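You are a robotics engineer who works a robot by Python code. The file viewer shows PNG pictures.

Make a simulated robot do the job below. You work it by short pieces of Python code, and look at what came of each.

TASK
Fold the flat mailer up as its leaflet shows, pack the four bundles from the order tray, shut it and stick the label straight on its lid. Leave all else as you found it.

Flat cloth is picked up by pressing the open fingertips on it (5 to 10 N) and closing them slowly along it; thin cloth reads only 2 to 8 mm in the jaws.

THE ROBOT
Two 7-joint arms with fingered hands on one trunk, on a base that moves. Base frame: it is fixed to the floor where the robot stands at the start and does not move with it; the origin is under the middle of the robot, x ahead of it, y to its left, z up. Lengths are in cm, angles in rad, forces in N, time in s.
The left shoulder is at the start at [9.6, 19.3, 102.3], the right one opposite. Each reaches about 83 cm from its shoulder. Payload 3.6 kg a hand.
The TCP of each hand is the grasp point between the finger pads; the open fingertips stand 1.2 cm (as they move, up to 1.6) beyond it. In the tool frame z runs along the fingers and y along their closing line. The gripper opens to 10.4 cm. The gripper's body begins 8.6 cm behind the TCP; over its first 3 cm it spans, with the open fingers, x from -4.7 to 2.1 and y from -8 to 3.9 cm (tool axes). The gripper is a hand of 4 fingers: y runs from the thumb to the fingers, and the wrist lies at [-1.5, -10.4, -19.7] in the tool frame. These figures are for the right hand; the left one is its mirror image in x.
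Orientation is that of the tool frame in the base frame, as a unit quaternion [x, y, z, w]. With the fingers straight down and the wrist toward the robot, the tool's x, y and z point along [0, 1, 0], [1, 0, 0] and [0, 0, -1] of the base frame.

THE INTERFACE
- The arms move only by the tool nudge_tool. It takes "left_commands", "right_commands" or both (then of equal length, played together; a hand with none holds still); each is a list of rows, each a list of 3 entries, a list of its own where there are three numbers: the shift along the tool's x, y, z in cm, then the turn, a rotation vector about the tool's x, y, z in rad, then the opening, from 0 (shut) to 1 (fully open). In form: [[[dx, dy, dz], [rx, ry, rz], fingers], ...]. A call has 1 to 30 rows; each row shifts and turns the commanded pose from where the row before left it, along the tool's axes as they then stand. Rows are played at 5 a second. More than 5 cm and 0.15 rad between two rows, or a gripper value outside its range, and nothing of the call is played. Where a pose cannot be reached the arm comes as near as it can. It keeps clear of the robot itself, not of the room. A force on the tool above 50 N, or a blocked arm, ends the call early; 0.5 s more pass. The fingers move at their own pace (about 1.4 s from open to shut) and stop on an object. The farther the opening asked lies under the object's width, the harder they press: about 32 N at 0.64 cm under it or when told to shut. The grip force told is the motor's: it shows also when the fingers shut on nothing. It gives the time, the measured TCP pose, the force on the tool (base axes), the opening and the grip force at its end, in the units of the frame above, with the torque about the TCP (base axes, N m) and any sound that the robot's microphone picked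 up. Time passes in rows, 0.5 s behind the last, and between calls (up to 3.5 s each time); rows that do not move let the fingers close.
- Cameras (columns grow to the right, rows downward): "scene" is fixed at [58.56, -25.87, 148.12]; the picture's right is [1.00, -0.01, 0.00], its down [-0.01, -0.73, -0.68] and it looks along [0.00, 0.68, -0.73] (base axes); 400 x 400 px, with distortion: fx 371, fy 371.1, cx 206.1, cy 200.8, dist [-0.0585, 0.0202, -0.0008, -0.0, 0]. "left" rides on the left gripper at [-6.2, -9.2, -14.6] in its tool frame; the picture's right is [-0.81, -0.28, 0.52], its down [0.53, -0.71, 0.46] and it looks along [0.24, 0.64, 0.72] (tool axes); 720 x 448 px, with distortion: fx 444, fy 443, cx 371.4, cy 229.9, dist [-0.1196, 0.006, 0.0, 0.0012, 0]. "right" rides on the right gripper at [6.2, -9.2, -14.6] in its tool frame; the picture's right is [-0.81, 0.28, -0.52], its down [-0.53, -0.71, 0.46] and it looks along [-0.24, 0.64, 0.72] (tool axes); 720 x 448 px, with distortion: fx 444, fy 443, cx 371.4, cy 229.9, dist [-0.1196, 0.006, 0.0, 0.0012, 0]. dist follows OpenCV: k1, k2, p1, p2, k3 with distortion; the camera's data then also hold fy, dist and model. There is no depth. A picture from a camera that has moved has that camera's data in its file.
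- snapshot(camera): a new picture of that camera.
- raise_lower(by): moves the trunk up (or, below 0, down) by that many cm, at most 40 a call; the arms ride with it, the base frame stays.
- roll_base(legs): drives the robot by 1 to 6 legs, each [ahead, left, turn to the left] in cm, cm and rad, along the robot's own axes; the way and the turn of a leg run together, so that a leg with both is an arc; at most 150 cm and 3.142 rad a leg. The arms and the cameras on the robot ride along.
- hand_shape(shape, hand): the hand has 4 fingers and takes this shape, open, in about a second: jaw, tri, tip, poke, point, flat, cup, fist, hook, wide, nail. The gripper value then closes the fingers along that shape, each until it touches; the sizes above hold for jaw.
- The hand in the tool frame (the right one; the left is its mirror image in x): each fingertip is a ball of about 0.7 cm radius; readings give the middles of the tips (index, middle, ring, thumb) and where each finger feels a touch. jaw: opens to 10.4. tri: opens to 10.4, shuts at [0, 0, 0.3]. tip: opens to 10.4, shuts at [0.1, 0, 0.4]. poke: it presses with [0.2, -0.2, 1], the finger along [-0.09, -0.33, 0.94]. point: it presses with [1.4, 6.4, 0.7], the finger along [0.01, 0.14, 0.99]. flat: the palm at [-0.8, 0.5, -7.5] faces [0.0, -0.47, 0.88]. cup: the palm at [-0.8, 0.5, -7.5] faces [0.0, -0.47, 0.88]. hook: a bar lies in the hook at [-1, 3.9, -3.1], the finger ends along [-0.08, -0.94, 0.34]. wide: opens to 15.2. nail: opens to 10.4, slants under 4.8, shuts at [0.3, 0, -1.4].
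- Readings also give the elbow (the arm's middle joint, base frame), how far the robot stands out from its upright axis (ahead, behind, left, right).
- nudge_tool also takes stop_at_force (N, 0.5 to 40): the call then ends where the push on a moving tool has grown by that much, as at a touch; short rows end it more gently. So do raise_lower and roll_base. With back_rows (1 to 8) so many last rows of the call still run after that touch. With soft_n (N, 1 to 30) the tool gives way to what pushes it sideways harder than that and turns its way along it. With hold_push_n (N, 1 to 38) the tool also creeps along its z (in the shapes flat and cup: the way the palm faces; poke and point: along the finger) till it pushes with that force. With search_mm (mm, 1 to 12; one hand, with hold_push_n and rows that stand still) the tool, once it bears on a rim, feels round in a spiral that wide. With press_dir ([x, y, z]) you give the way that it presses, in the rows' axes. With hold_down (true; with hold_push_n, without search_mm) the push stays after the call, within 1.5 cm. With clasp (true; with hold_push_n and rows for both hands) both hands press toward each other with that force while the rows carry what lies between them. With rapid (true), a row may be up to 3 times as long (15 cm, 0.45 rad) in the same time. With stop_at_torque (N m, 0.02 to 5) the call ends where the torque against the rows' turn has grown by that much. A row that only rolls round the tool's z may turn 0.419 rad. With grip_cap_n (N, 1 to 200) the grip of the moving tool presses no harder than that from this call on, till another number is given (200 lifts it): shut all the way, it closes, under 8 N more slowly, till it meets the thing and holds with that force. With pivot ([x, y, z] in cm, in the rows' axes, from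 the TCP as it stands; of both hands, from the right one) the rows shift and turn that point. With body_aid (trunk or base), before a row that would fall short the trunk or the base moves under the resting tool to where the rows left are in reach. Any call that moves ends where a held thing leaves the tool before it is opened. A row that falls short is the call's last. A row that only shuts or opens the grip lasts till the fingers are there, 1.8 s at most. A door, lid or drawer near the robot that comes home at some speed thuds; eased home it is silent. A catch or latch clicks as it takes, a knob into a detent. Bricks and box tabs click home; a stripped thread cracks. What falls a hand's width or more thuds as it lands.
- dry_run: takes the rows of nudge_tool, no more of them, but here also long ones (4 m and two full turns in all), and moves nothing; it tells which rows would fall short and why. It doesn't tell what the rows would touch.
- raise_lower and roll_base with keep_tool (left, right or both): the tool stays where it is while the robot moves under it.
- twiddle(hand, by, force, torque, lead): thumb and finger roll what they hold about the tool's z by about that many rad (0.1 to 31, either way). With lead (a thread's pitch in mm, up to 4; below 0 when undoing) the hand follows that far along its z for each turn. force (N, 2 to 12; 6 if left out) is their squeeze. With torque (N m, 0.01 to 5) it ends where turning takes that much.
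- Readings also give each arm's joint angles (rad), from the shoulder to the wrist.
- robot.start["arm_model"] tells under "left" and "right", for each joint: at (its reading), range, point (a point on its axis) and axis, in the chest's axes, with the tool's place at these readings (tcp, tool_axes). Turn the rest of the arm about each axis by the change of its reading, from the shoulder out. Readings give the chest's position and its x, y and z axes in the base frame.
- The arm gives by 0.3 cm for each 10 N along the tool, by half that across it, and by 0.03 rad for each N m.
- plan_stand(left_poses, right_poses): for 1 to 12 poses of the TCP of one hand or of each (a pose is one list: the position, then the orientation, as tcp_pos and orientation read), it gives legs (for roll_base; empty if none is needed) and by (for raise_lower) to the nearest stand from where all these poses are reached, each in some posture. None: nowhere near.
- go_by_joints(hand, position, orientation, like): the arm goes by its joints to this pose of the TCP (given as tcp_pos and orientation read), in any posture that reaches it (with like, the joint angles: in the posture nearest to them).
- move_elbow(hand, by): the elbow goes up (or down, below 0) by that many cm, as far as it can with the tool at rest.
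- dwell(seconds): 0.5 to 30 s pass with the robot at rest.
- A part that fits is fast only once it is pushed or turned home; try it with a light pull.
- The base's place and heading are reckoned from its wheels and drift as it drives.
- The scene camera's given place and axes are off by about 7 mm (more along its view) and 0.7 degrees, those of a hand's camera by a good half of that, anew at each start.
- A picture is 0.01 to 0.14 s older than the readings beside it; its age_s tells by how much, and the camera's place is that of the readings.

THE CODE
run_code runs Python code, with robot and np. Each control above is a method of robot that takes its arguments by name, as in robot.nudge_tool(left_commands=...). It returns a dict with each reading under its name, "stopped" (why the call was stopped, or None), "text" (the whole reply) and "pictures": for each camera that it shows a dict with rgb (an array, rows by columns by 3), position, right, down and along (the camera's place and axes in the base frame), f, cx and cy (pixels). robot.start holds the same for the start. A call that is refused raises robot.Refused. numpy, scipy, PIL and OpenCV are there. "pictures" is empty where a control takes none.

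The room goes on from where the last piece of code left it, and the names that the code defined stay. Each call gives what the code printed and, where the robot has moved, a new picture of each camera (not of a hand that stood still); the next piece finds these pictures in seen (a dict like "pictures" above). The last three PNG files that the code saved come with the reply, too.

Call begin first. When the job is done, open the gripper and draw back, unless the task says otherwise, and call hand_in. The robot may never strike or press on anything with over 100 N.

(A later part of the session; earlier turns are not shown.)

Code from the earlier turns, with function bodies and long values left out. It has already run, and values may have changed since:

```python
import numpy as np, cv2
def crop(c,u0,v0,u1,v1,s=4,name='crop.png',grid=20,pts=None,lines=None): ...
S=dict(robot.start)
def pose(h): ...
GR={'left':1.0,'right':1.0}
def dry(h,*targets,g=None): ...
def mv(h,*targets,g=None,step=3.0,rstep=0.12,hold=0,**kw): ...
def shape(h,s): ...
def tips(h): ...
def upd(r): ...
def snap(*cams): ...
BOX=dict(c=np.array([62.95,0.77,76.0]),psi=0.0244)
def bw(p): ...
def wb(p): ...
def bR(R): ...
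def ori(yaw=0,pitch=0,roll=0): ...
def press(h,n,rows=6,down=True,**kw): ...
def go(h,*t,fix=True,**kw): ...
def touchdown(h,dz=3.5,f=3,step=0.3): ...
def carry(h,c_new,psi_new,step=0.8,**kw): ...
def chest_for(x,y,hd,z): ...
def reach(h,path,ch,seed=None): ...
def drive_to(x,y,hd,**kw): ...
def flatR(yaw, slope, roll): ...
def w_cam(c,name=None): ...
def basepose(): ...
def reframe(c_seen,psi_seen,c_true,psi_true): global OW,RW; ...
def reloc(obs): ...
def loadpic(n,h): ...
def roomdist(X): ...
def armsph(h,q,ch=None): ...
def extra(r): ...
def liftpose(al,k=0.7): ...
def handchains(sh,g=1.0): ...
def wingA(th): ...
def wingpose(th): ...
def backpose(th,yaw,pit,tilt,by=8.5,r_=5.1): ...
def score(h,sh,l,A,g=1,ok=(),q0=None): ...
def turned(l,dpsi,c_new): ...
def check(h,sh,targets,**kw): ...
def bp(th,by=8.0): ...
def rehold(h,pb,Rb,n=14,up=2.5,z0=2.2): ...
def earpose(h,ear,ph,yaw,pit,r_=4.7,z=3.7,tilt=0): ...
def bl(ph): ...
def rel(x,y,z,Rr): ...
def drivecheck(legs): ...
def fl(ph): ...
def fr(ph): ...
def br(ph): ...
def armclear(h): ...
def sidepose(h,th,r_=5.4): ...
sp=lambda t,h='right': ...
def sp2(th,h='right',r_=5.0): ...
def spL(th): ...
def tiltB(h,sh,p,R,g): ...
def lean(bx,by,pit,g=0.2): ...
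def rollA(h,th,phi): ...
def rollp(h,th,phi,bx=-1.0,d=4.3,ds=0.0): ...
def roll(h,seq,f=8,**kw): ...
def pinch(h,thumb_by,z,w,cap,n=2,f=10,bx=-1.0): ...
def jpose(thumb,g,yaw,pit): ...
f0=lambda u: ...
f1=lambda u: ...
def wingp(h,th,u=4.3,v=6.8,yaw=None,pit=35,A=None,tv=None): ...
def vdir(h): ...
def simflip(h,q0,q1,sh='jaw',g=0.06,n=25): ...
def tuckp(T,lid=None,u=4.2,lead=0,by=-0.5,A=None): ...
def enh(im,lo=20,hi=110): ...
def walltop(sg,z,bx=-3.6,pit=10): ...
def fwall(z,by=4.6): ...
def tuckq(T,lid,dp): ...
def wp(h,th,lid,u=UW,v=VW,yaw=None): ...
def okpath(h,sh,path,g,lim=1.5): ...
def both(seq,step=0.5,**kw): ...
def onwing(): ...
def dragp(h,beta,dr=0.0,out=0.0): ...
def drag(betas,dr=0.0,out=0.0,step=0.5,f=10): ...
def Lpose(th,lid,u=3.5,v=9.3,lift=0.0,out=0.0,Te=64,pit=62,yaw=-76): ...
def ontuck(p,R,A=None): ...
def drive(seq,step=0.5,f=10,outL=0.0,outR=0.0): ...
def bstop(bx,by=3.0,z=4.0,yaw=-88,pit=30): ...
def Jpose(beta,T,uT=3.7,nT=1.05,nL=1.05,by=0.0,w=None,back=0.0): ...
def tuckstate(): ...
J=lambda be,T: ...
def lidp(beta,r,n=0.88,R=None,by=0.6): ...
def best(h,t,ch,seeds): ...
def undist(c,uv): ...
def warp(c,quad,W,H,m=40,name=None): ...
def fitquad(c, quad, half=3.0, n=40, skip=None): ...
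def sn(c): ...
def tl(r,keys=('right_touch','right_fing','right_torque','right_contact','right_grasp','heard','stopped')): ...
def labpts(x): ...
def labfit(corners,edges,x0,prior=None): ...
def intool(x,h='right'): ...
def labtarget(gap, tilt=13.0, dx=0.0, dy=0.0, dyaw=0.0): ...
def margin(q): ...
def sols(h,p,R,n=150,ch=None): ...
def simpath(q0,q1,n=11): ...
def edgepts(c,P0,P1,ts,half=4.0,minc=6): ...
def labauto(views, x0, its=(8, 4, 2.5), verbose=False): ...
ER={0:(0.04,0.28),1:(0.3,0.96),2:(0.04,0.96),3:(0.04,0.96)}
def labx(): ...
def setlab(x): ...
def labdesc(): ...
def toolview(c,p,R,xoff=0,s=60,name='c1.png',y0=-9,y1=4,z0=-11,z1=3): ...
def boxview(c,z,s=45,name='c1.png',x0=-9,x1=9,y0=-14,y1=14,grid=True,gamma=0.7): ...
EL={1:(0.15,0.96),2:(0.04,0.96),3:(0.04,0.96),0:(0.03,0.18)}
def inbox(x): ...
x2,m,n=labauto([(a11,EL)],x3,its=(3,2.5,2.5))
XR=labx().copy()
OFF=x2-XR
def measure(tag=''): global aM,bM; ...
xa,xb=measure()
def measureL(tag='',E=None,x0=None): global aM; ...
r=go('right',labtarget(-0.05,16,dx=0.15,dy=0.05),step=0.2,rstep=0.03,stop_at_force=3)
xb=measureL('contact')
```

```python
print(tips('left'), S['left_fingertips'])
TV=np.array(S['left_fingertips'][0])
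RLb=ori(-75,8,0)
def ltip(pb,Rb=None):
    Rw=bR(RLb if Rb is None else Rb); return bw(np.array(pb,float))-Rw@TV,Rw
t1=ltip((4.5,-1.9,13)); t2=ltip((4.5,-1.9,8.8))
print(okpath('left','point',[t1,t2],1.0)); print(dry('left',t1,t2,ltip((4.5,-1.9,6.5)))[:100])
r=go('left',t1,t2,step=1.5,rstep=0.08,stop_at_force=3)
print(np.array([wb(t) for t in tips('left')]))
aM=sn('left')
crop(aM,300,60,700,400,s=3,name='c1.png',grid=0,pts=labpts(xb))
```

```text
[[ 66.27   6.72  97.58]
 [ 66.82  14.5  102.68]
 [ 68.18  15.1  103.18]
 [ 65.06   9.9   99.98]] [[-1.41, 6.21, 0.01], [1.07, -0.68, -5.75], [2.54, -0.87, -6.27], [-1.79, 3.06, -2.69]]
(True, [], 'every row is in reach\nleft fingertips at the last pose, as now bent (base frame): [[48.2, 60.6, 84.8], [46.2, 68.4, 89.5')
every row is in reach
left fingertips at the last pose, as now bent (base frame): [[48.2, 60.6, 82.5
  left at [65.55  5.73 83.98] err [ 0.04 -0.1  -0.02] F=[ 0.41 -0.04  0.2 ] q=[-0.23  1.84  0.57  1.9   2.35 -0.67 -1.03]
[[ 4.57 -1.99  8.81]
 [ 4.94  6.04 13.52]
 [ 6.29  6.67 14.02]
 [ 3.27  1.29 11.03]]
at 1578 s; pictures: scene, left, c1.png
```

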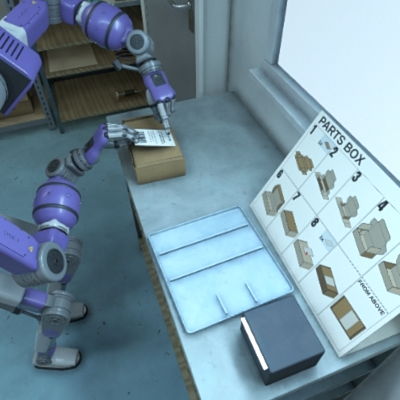

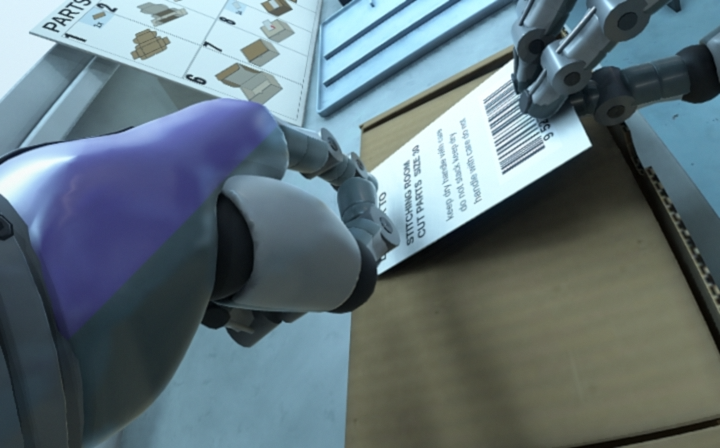

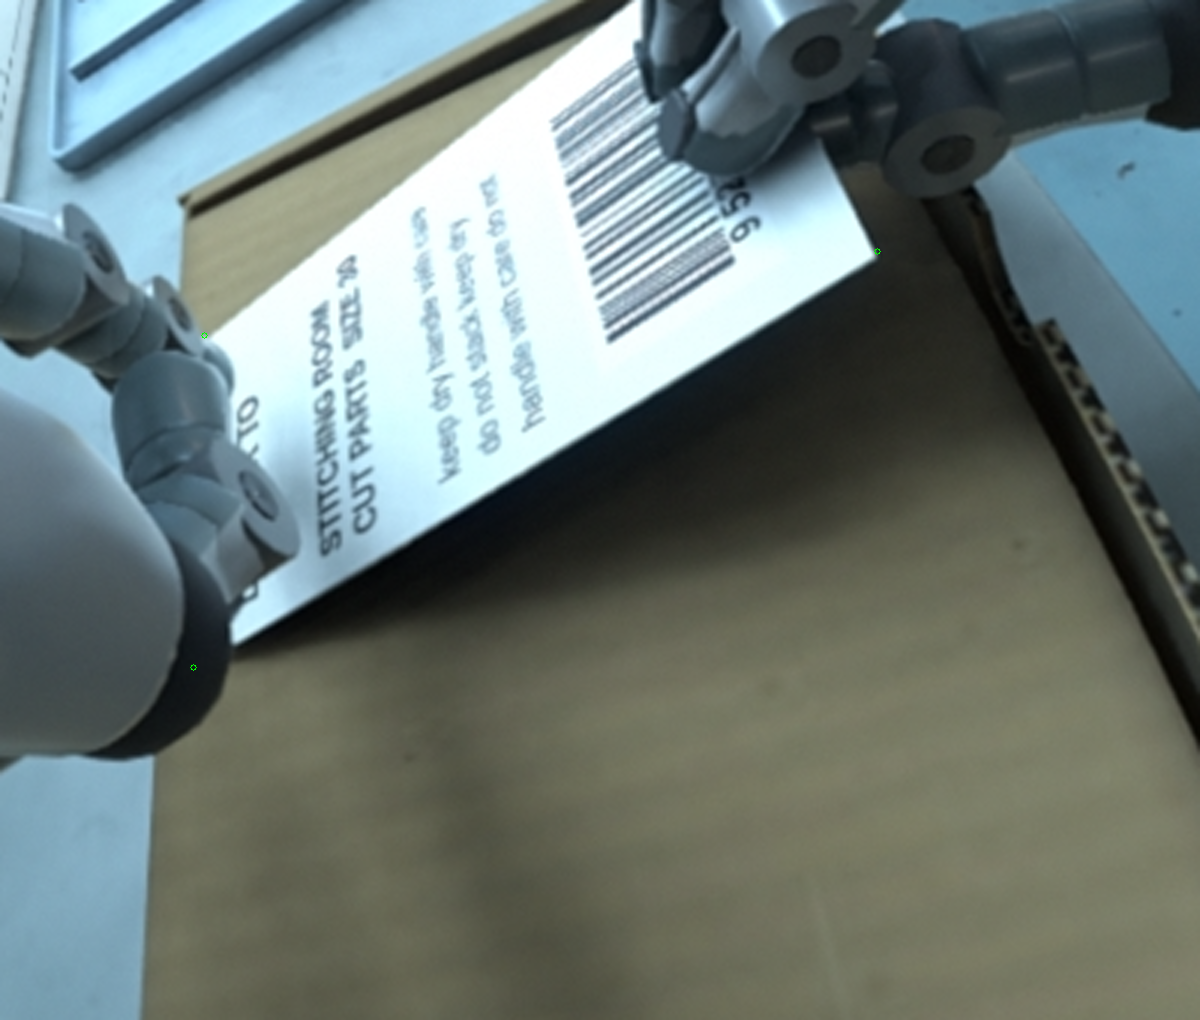

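```python
a12=aM
r=touchdown('left',dz=1.9,f=2,step=0.2)
print(np.round(wb(tips('left')[0]),2))
pd=(pose('left')[1].T@np.array([0,0,-1.])).round(3).tolist()
r=press('left',4,rows=6,down=True,press_dir=pd)
print(np.round(wb(tips('left')[0]),2)); tl(r,('left_touch','left_still','left_mean','right_mean','right_touch','heard'))
aM=sn('left')
crop(aM,300,30,700,370,s=3,name='c1.png',grid=0,pts=labpts(xb))
```

```text
!! ["stopped in row 10 (left hand): the force on the tool changed by as much as was asked; the commanded pose now lies on the row's line, as far along as the tool got"]
touchdown tip [ 4.39 -2.01  7.43] F [ 0.29  0.22 -0.4 ] touch [[-1.5, 6.24, 0.52], None, None, None] | stopped in row 10 (left hand): the force on the tool changed by as much as was asked; the commanded pose now lies on the row's line, as far along as the tool got 
[ 4.39 -2.01  7.43]
t=1582.0 stop=None
  left p=[65.32  5.69 82.48] F=[0.16 0.16 2.9 ] T=[-0.15 -0.    0.05] w=0.00 gf=0.1
  ! left_mean force: [0.13, 0.7, 2.88]
  ! left_touch: [[-1.45, 6.15, 0.5], -, -, -]
  ! right_mean force: [0.42, -0.23, -0.32]
  ! right_touch: [[0.6, 0.03, 0.34], [-1.05, 0.06, 0.31], -, [0.06, -0.04, 0.28]]
  ! stops so far: 1
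[ 4.3  -2.08  7.36]
['left_mean force: [0.13, 0.7, 2.88]', 'left_still pressing with: 4', 'left_touch: [[-1.45, 6.15, 0.5], -, -, -]', 'right_mean force: [0.42, -0.23, -0.32]', 'right_touch: [[0.6, 0.03, 0.34], [-1.05, 0.06, 0.31], -, [0.06, -0.04, 0.28]]']
at 1582 s; pictures: scene, left, c1.png
```

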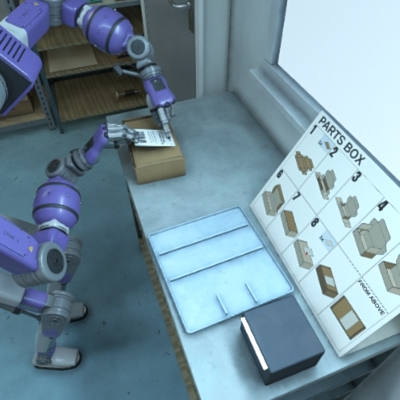

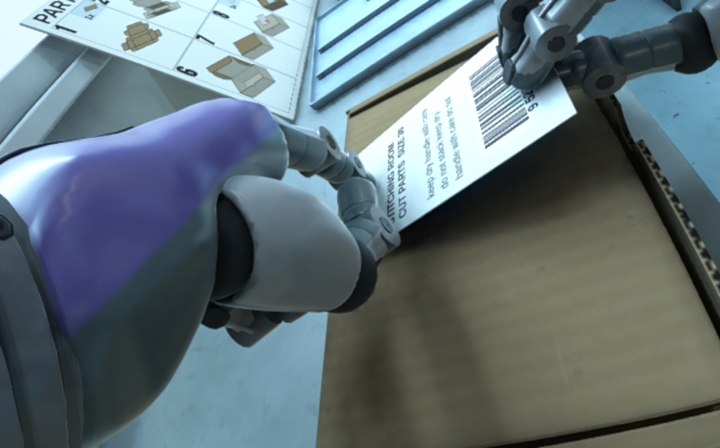

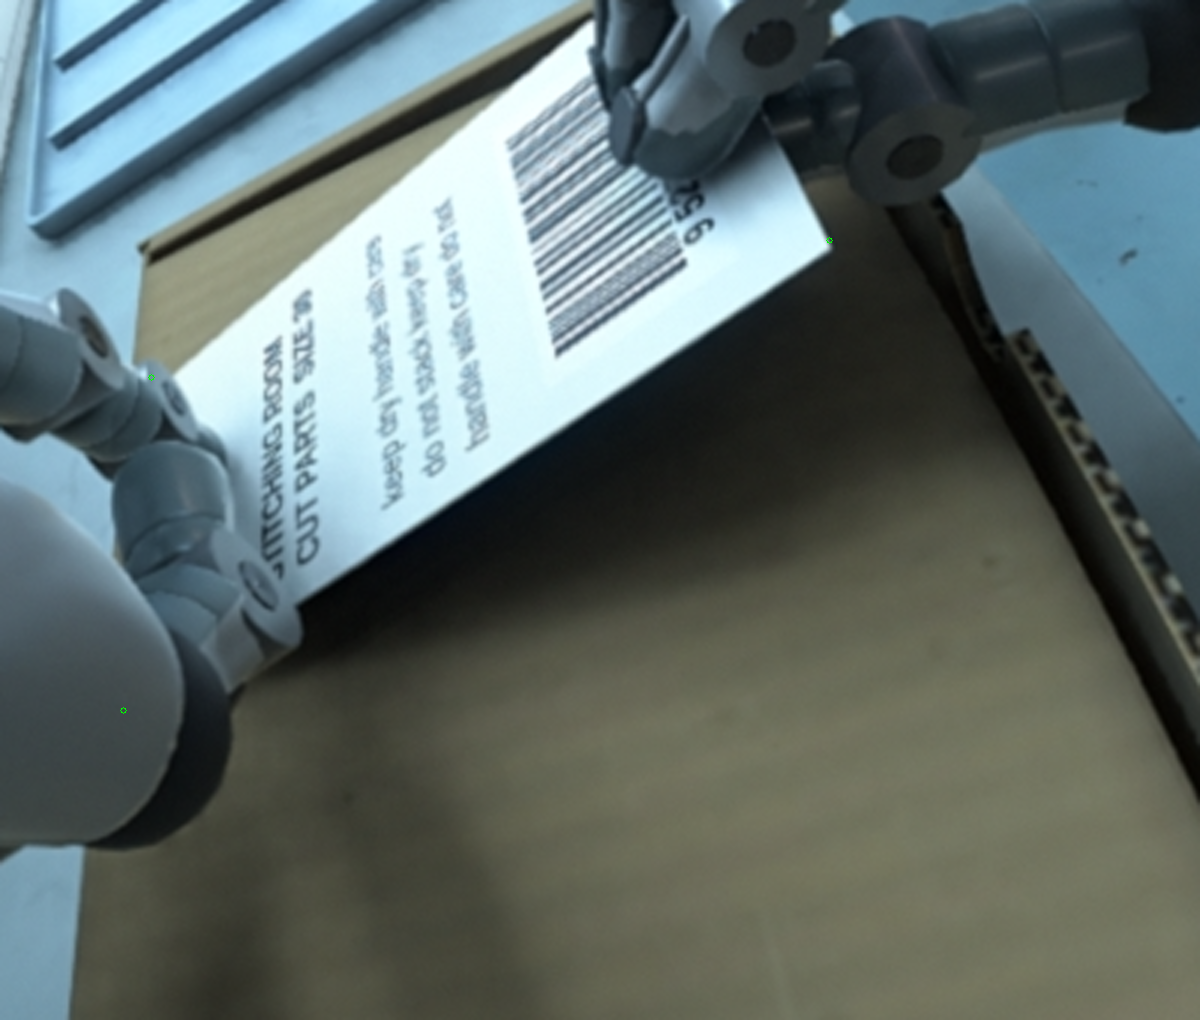

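```python
a13=aM
p,R=pose('right')
r=mv('right',(p+[0,0,0.25],R),g=0.08,step=0.1,hold=3); tl(r,('left_touch','left_still','left_mean','right_mean','right_touch','heard','right_fing'))
print(np.round([wb(t) for t in tips('right')],2), np.round(wb(tips('left')[0]),2))
aM=sn('left')
crop(aM,300,30,700,370,s=3,name='c1.png',grid=0,pts=labpts(xb))
```

```text
t=1584.5 stop=None
  right p=[56.18  0.03 85.45] F=[ 0.77  0.68 -0.9 ] T=[0.   0.01 0.02] w=0.75 gf=0.0
  ! left_mean force: [0.78, -0.1, 4.47]
  ! left_touch: [[-1.53, 6.18, 0.54], -, -, -]
  ! right_mean force: [-0.02, 0.08, -0.32]
  ! right_touch: [-, -, -, [0.0, -0.32, 0.32]]
  ! stops so far: 1
  right err p=[-0.04  0.01 -0.05] r=[ 0. -0.  0.] q=[ 0.94  0.   -1.52  1.74 -1.66 -1.32  1.51]
['left_mean force: [0.78, -0.1, 4.47]', 'left_still pressing with: 4', 'left_touch: [[-1.53, 6.18, 0.54], -, -, -]', 'right_mean force: [-0.02, 0.08, -0.32]', 'right_fingertips: [[0.56, 0.97, 0.38], [-0.99, 0.87, 0.5], [-2.69, 0.98, -0.13], [-0.03, -0.93, 0.26]]', 'right_touch: [-, -, -, [0.0, -0.32, 0.32]]']
[[-4.25 -1.23 10.28]
 [-4.15 -2.78 10.16]
 [-4.75 -4.48 10.39]
 [-4.72 -1.82  8.44]] [ 4.32 -2.13  7.38]
at 1584 s; pictures: scene, right, c1.png
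```

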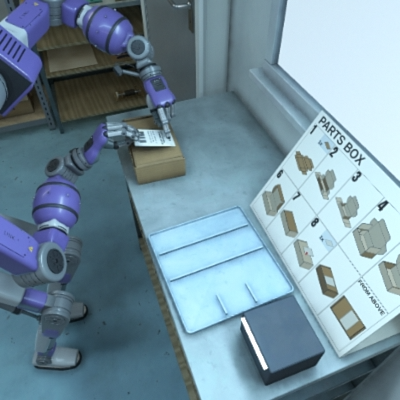

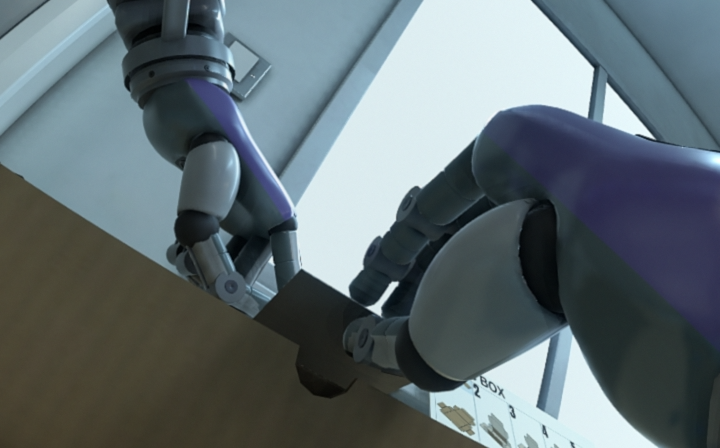

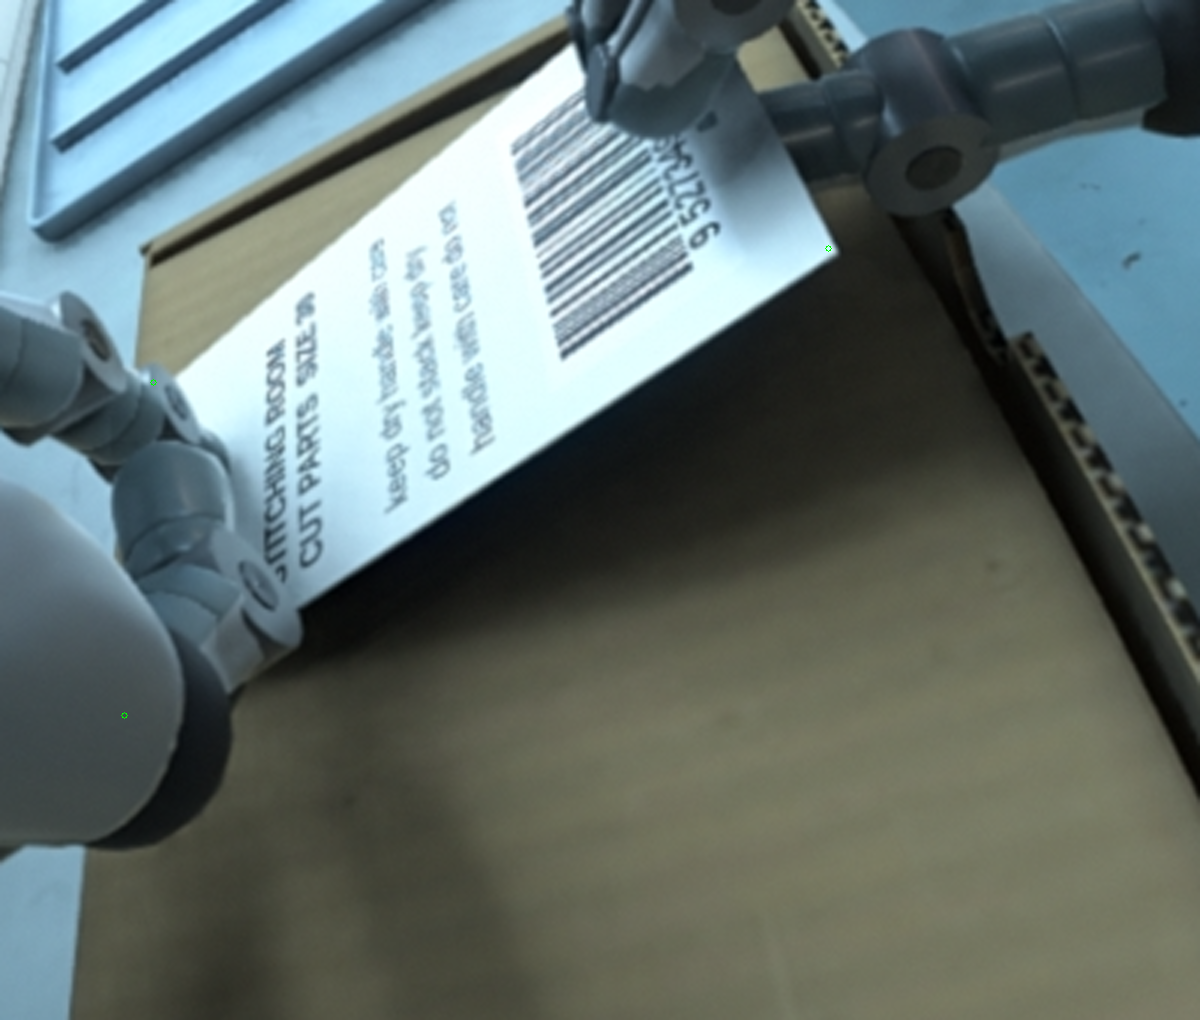

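```python
p,R=pose('right'); ex=bR(np.eye(3))[:,0]
r=mv('right',(p-2.4*ex+[0,0,-0.1],R),step=0.15,stop_at_force=4); tl(r,('left_touch','left_still','left_mean','right_mean','right_touch','heard','right_fing'))
print(np.round([wb(t) for t in tips('right')],2), np.round(wb(tips('left')[0]),2))
aM=sn('left')
xflat=np.r_[bw(np.array([0.05,-1.86,6.35])),np.degrees(BOX['psi']),-1.3,0]
crop(aM,300,30,700,370,s=3,name='c1.png',grid=0,pts=labpts(xflat))
```

```text
t=1588.3 stop=None
  right p=[53.73  0.19 85.5 ] F=[-0.27 -0.75  0.2 ] T=[ 0.    0.   -0.01] w=0.86 gf=0.1
  ! left_touch: [[-1.31, 6.1, 0.48], -, -, -]
  ! stops so far: 1
  right err p=[-0.05  0.05  0.15] r=[0. 0. 0.] q=[ 0.9   0.02 -1.56  1.78 -1.7  -1.34  1.48]
['left_still pressing with: 4', 'left_touch: [[-1.31, 6.1, 0.48], -, -, -]', 'right_fingertips: [[0.69, 1.05, 0.38], [-1.19, 1.12, 0.37], [-2.71, 1.18, -0.03], [-0.03, -1.26, 0.28]]']
[[-6.69 -1.06 10.41]
 [-6.69 -2.94 10.48]
 [-7.07 -4.46 10.61]
 [-7.22 -1.78  8.16]] [ 4.55 -1.98  6.89]
at 1588 s; pictures: scene, right, left, c1.png
```

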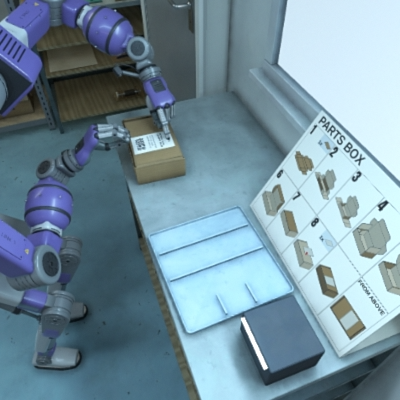

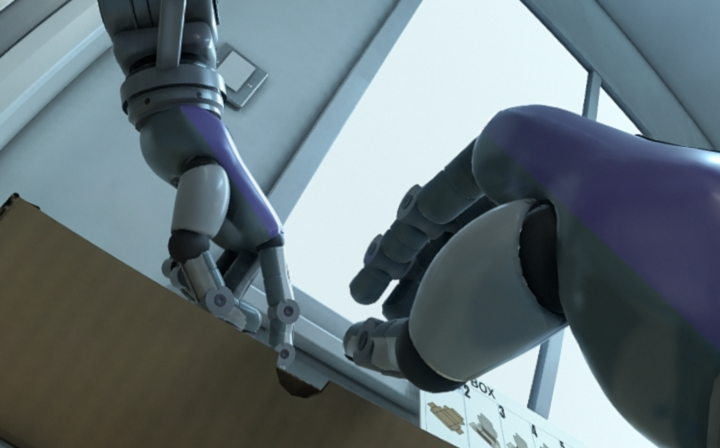

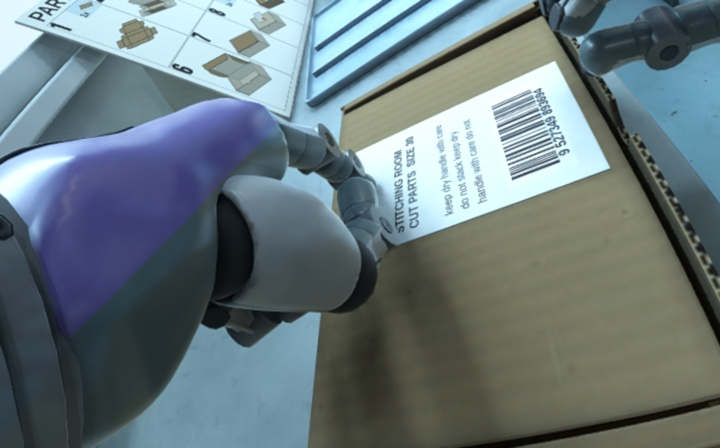

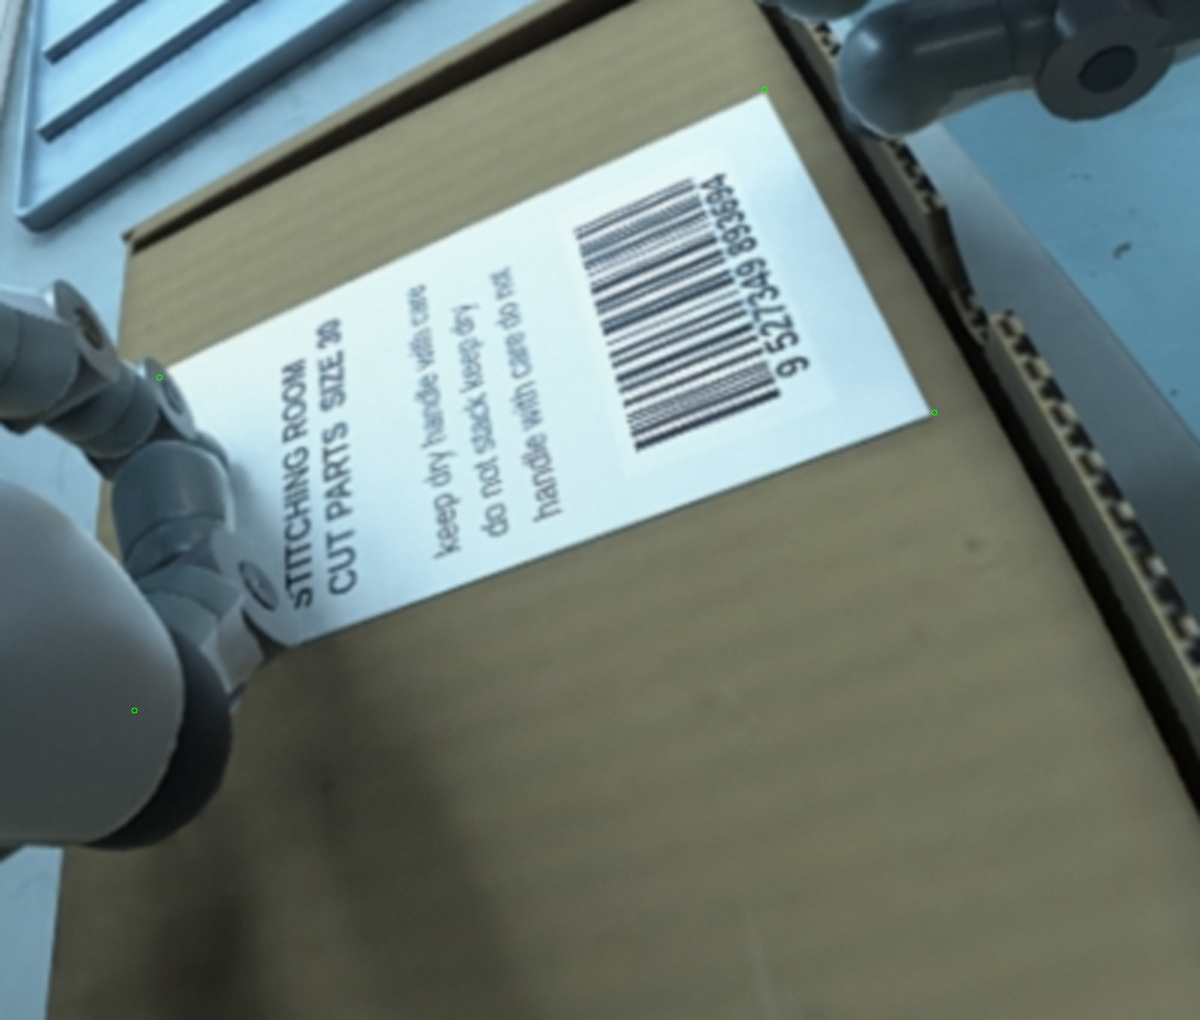

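```python
a14=aM
p,R=pose('right')
r=go('right',(p-3*ex+[0,0,1.5],R),(p-4*ex+[0,-8,8],R),step=1.5,stop_at_force=5)
pd=(pose('left')[1].T@np.array([0,0,-1.])).round(3).tolist()
r=press('left',8,rows=8,down=False,press_dir=pd)
print(np.round(wb(tips('left')[0]),2))
p,R=pose('left')
r=go('left',(p+[0,0,2.0],R),step=0.4)
aM=sn('left')
crop(aM,300,30,700,370,s=3,name='c1.png',grid=0,pts=labpts(xflat))
```

```text
right at [49.72 -7.72 93.46] err [-0.02 -0.08 -0.04] F=[ 0.28 -0.1  -0.2 ] q=[ 0.89  0.24 -1.53  2.27 -1.62 -1.29  1.19]
t=1596.8 stop=None
  left p=[65.41  5.62 81.98] F=[-0.72  2.48  7.6 ] T=[-0.49 -0.01  0.  ] w=9.59 gf=0.0
  ! left_mean force: [-1.23, 1.59, 7.17]
  ! left_touch: [[-1.42, 6.28, 0.44], -, -, -]
  ! right_mean force: [-0.04, 0.1, 0.12]
  ! stops so far: 1
[ 4.49 -2.12  7.06]
  left at [65.26  5.42 83.87] err [-0.14 -0.19 -0.11] F=[-0.4  -1.13  0.  ] q=[-0.25  1.83  0.58  1.9   2.36 -0.67 -1.05]
at 1599 s; pictures: scene, right, left, c1.png
```

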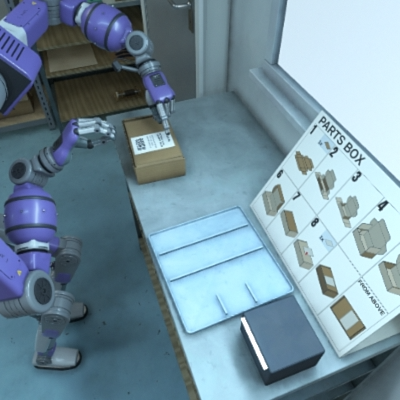

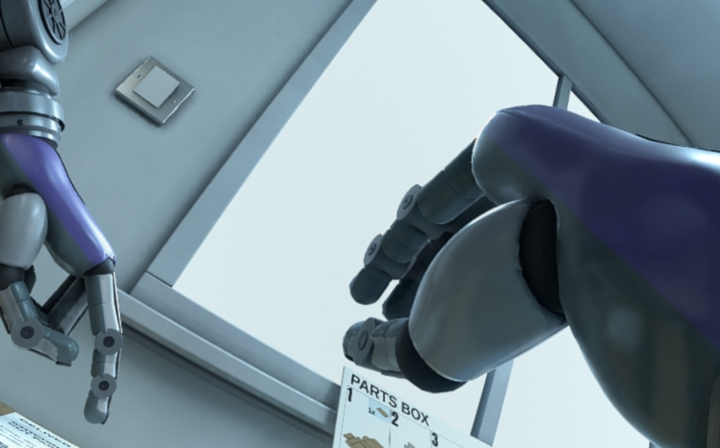

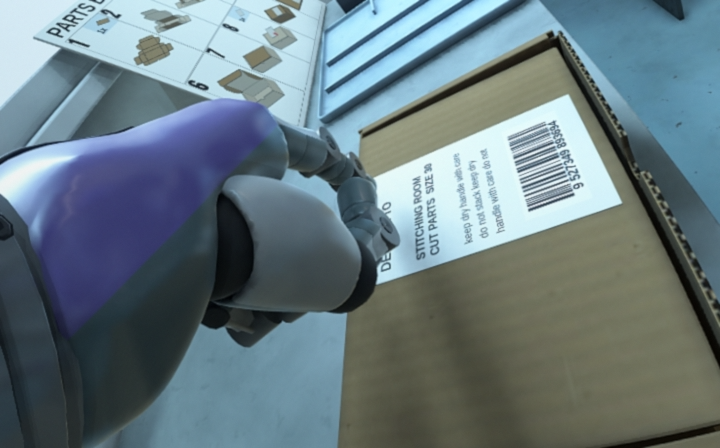

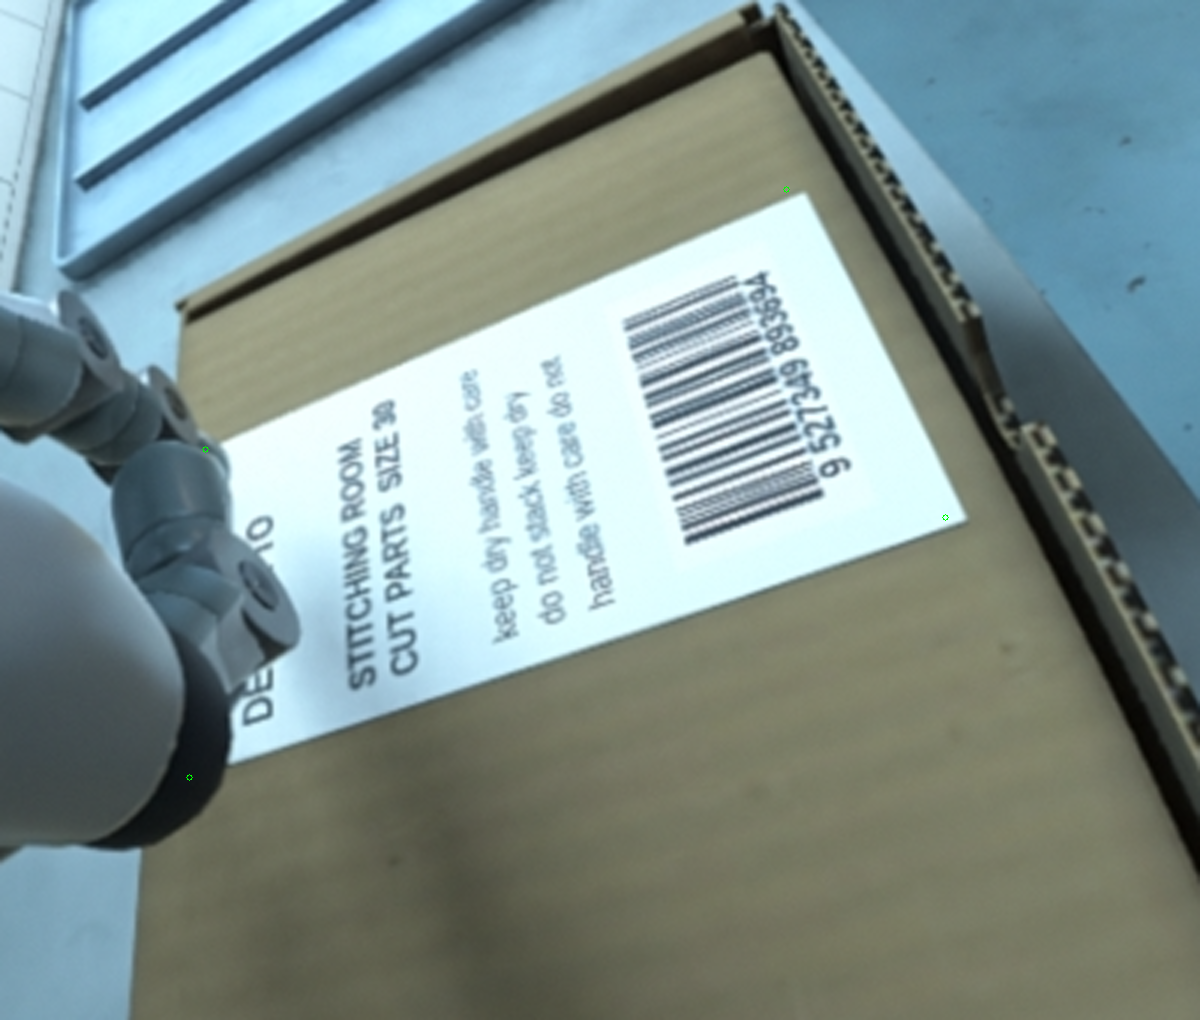

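```python
a15=aM
zl=lambda X,Y: 6.33+0.022*X
boxview(a14,zl,name='c1.png'); boxview(a15,zl,name='c2.png')
```

```text
at 1599 s; pictures: c1.png, c2.png
```

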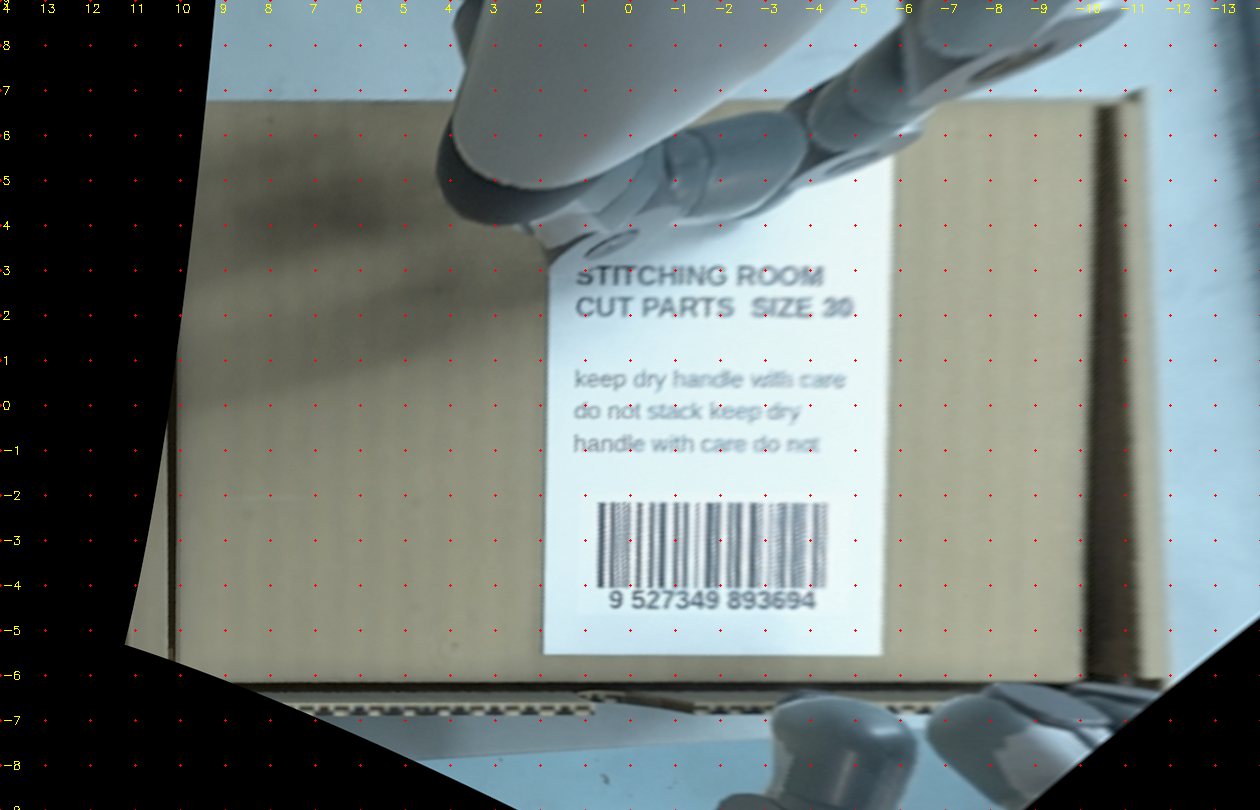

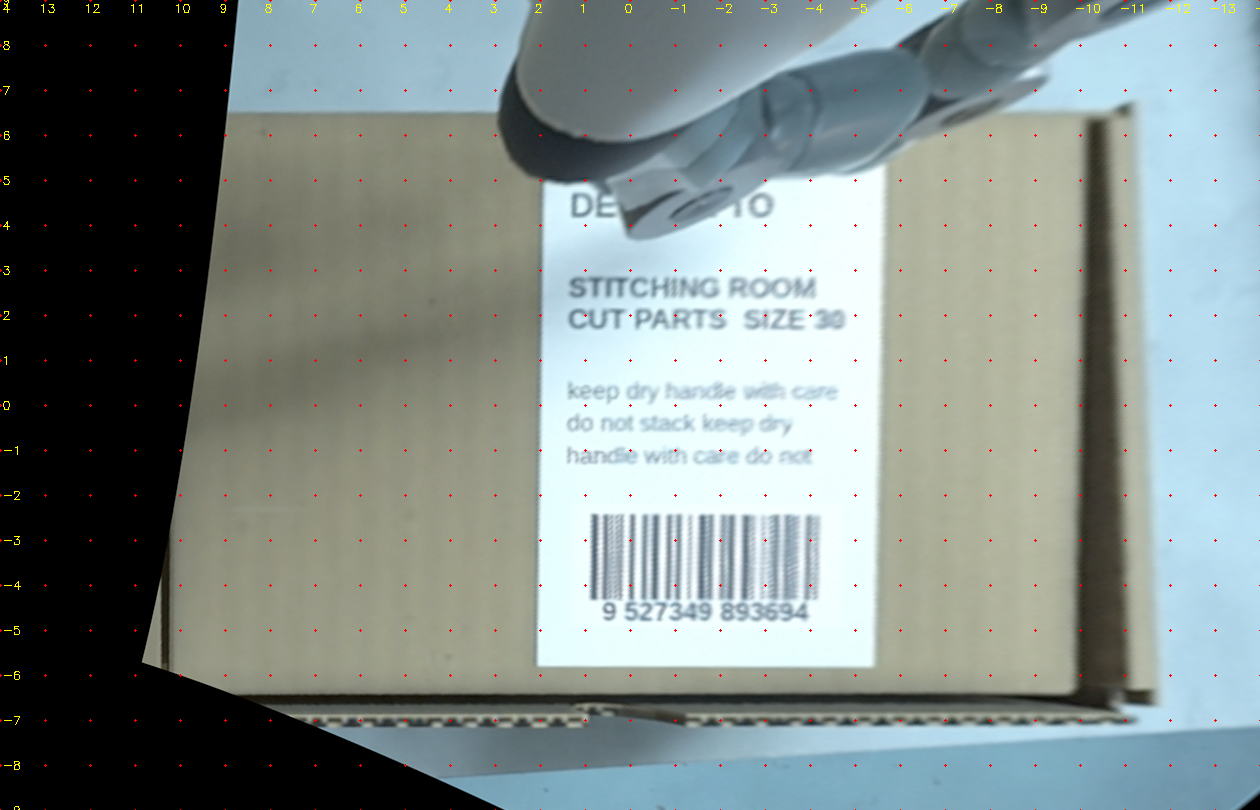

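```python
p,R=pose('right')
t=(np.array([59,-24,95.]),ori(5,70,0)); ok=okpath('right','jaw',[t],0.08); print(ok)
if ok[0] and not ok[1]: r=go('right',t,step=2.0,rstep=0.08,stop_at_force=6)
def dab(bx,by,n=6,rows=7):
    r=go('left',ltip((bx,by,8.3)),step=1.2,stop_at_force=3,quiet=True)
    p,R=pose('left'); r=mv('left',(p-[0,0,2.0],R),step=0.2,stop_at_force=2,quiet=True); z0=wb(tips('left')[0])
    pd=(pose('left')[1].T@np.array([0,0,-1.])).round(3).tolist()
    r=upd(robot.nudge_tool(left_commands=[[[0,0,0],[0,0,0],GR['left']]]*rows,hold_push_n=n,press_dir=pd)); z1=wb(tips('left')[0])
    print((bx,by),'touch',np.round(z0,2),'pressed',np.round(z1,2),'F',r['left_mean force'],r.get('heard'),r['stopped'])
    p,R=pose('left'); r=go('left',(p+[0,0,1.5],R),step=0.4,quiet=True)
    return z0[2]-z1[2]
dab(0,-1.8)
aM=sn('left'); boxview(aM,zl,name='c1.png')
```

```text
(True, [], 'every row is in reach\nright fingertips at the last pose, as now bent (base frame): [[50.2, 37.1, 95.9], [50.9, 35.5, 95.')
  right at [ 59.06 -24.03  94.85] err [ 0.06 -0.03 -0.15] F=[ 1.07 -0.27  0.2 ] q=[ 1.15  0.83 -1.13  2.45 -0.93 -1.    1.5 ]
Traceback (most recent call last):
  File "code304", line 12, in <module>
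    dab(0,-1.8)
    ~~~^^^^^^^^
  File "code304", line 5, in dab
    r=go('left',ltip((bx,by,8.3)),step=1.2,stop_at_force=3,quiet=True)
TypeError: mv() got multiple values for keyword argument 'quiet'
at 1608 s; pictures: scene, right
```

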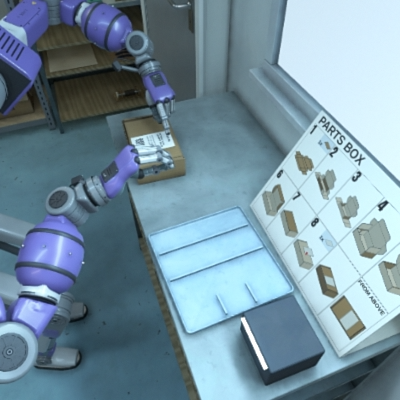

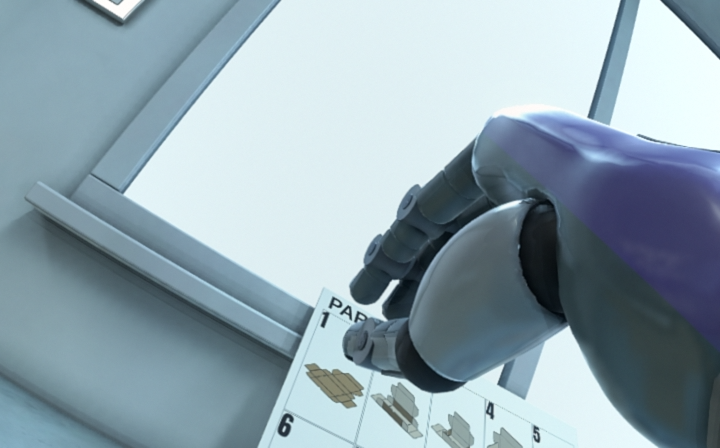

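```python
def dab(bx,by,n=6,rows=7):
    r=go('left',ltip((bx,by,8.3)),step=1.2,stop_at_force=3)
    p,R=pose('left'); r=mv('left',(p-[0,0,2.0],R),step=0.2,stop_at_force=2,quiet=True); z0=wb(tips('left')[0])
    pd=(pose('left')[1].T@np.array([0,0,-1.])).round(3).tolist()
    r=upd(robot.nudge_tool(left_commands=[[[0,0,0],[0,0,0],GR['left']]]*rows,hold_push_n=n,press_dir=pd)); z1=wb(tips('left')[0])
    print((bx,by),'touch',np.round(z0,2),'pressed',np.round(z1,2),'F',S['left_mean force'],[l for l in r['text'].split('\n') if l.startswith('heard')],r['stopped'])
    p,R=pose('left'); r=go('left',(p+[0,0,1.5],R),step=0.4)
    return z0[2]-z1[2]
print(dry('left',*[ltip((x,y,7.)) for x,y in [(0,-1.8),(4.2,0.8),(4.2,-4.3),(0,-4.3),(-4.5,-4.3),(-4.5,0.8),(0,0.8)]])[:60])
dab(0,-1.8)
aM=sn('left'); boxview(aM,zl,name='c1.png')
```

```text
every row is in reach
left fingertips at the last pose, as n
  left at [61.14  6.14 83.51] err [0.12 0.02 0.01] F=[0.29 0.22 0.5 ] q=[-0.11  1.67  0.5   2.06  2.13 -0.73 -0.87]
  !! ["stopped in row 10 (left hand): the force on the tool changed by as much as was asked; the commanded pose now lies on the row's line, as far along as the tool got"]
(0, -1.8) touch [ 0.11 -1.75  6.92] pressed [-0.13 -1.65  6.85] F [-0.3, 1.73, 3.86] [] None
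  left at [60.89  6.31 83.37] err [-0.02  0.06  0.  ] F=[0.44 0.06 0.5 ] q=[-0.1   1.65  0.49  2.06  2.13 -0.73 -0.88]
at 1617 s; pictures: scene, left, c1.png
```

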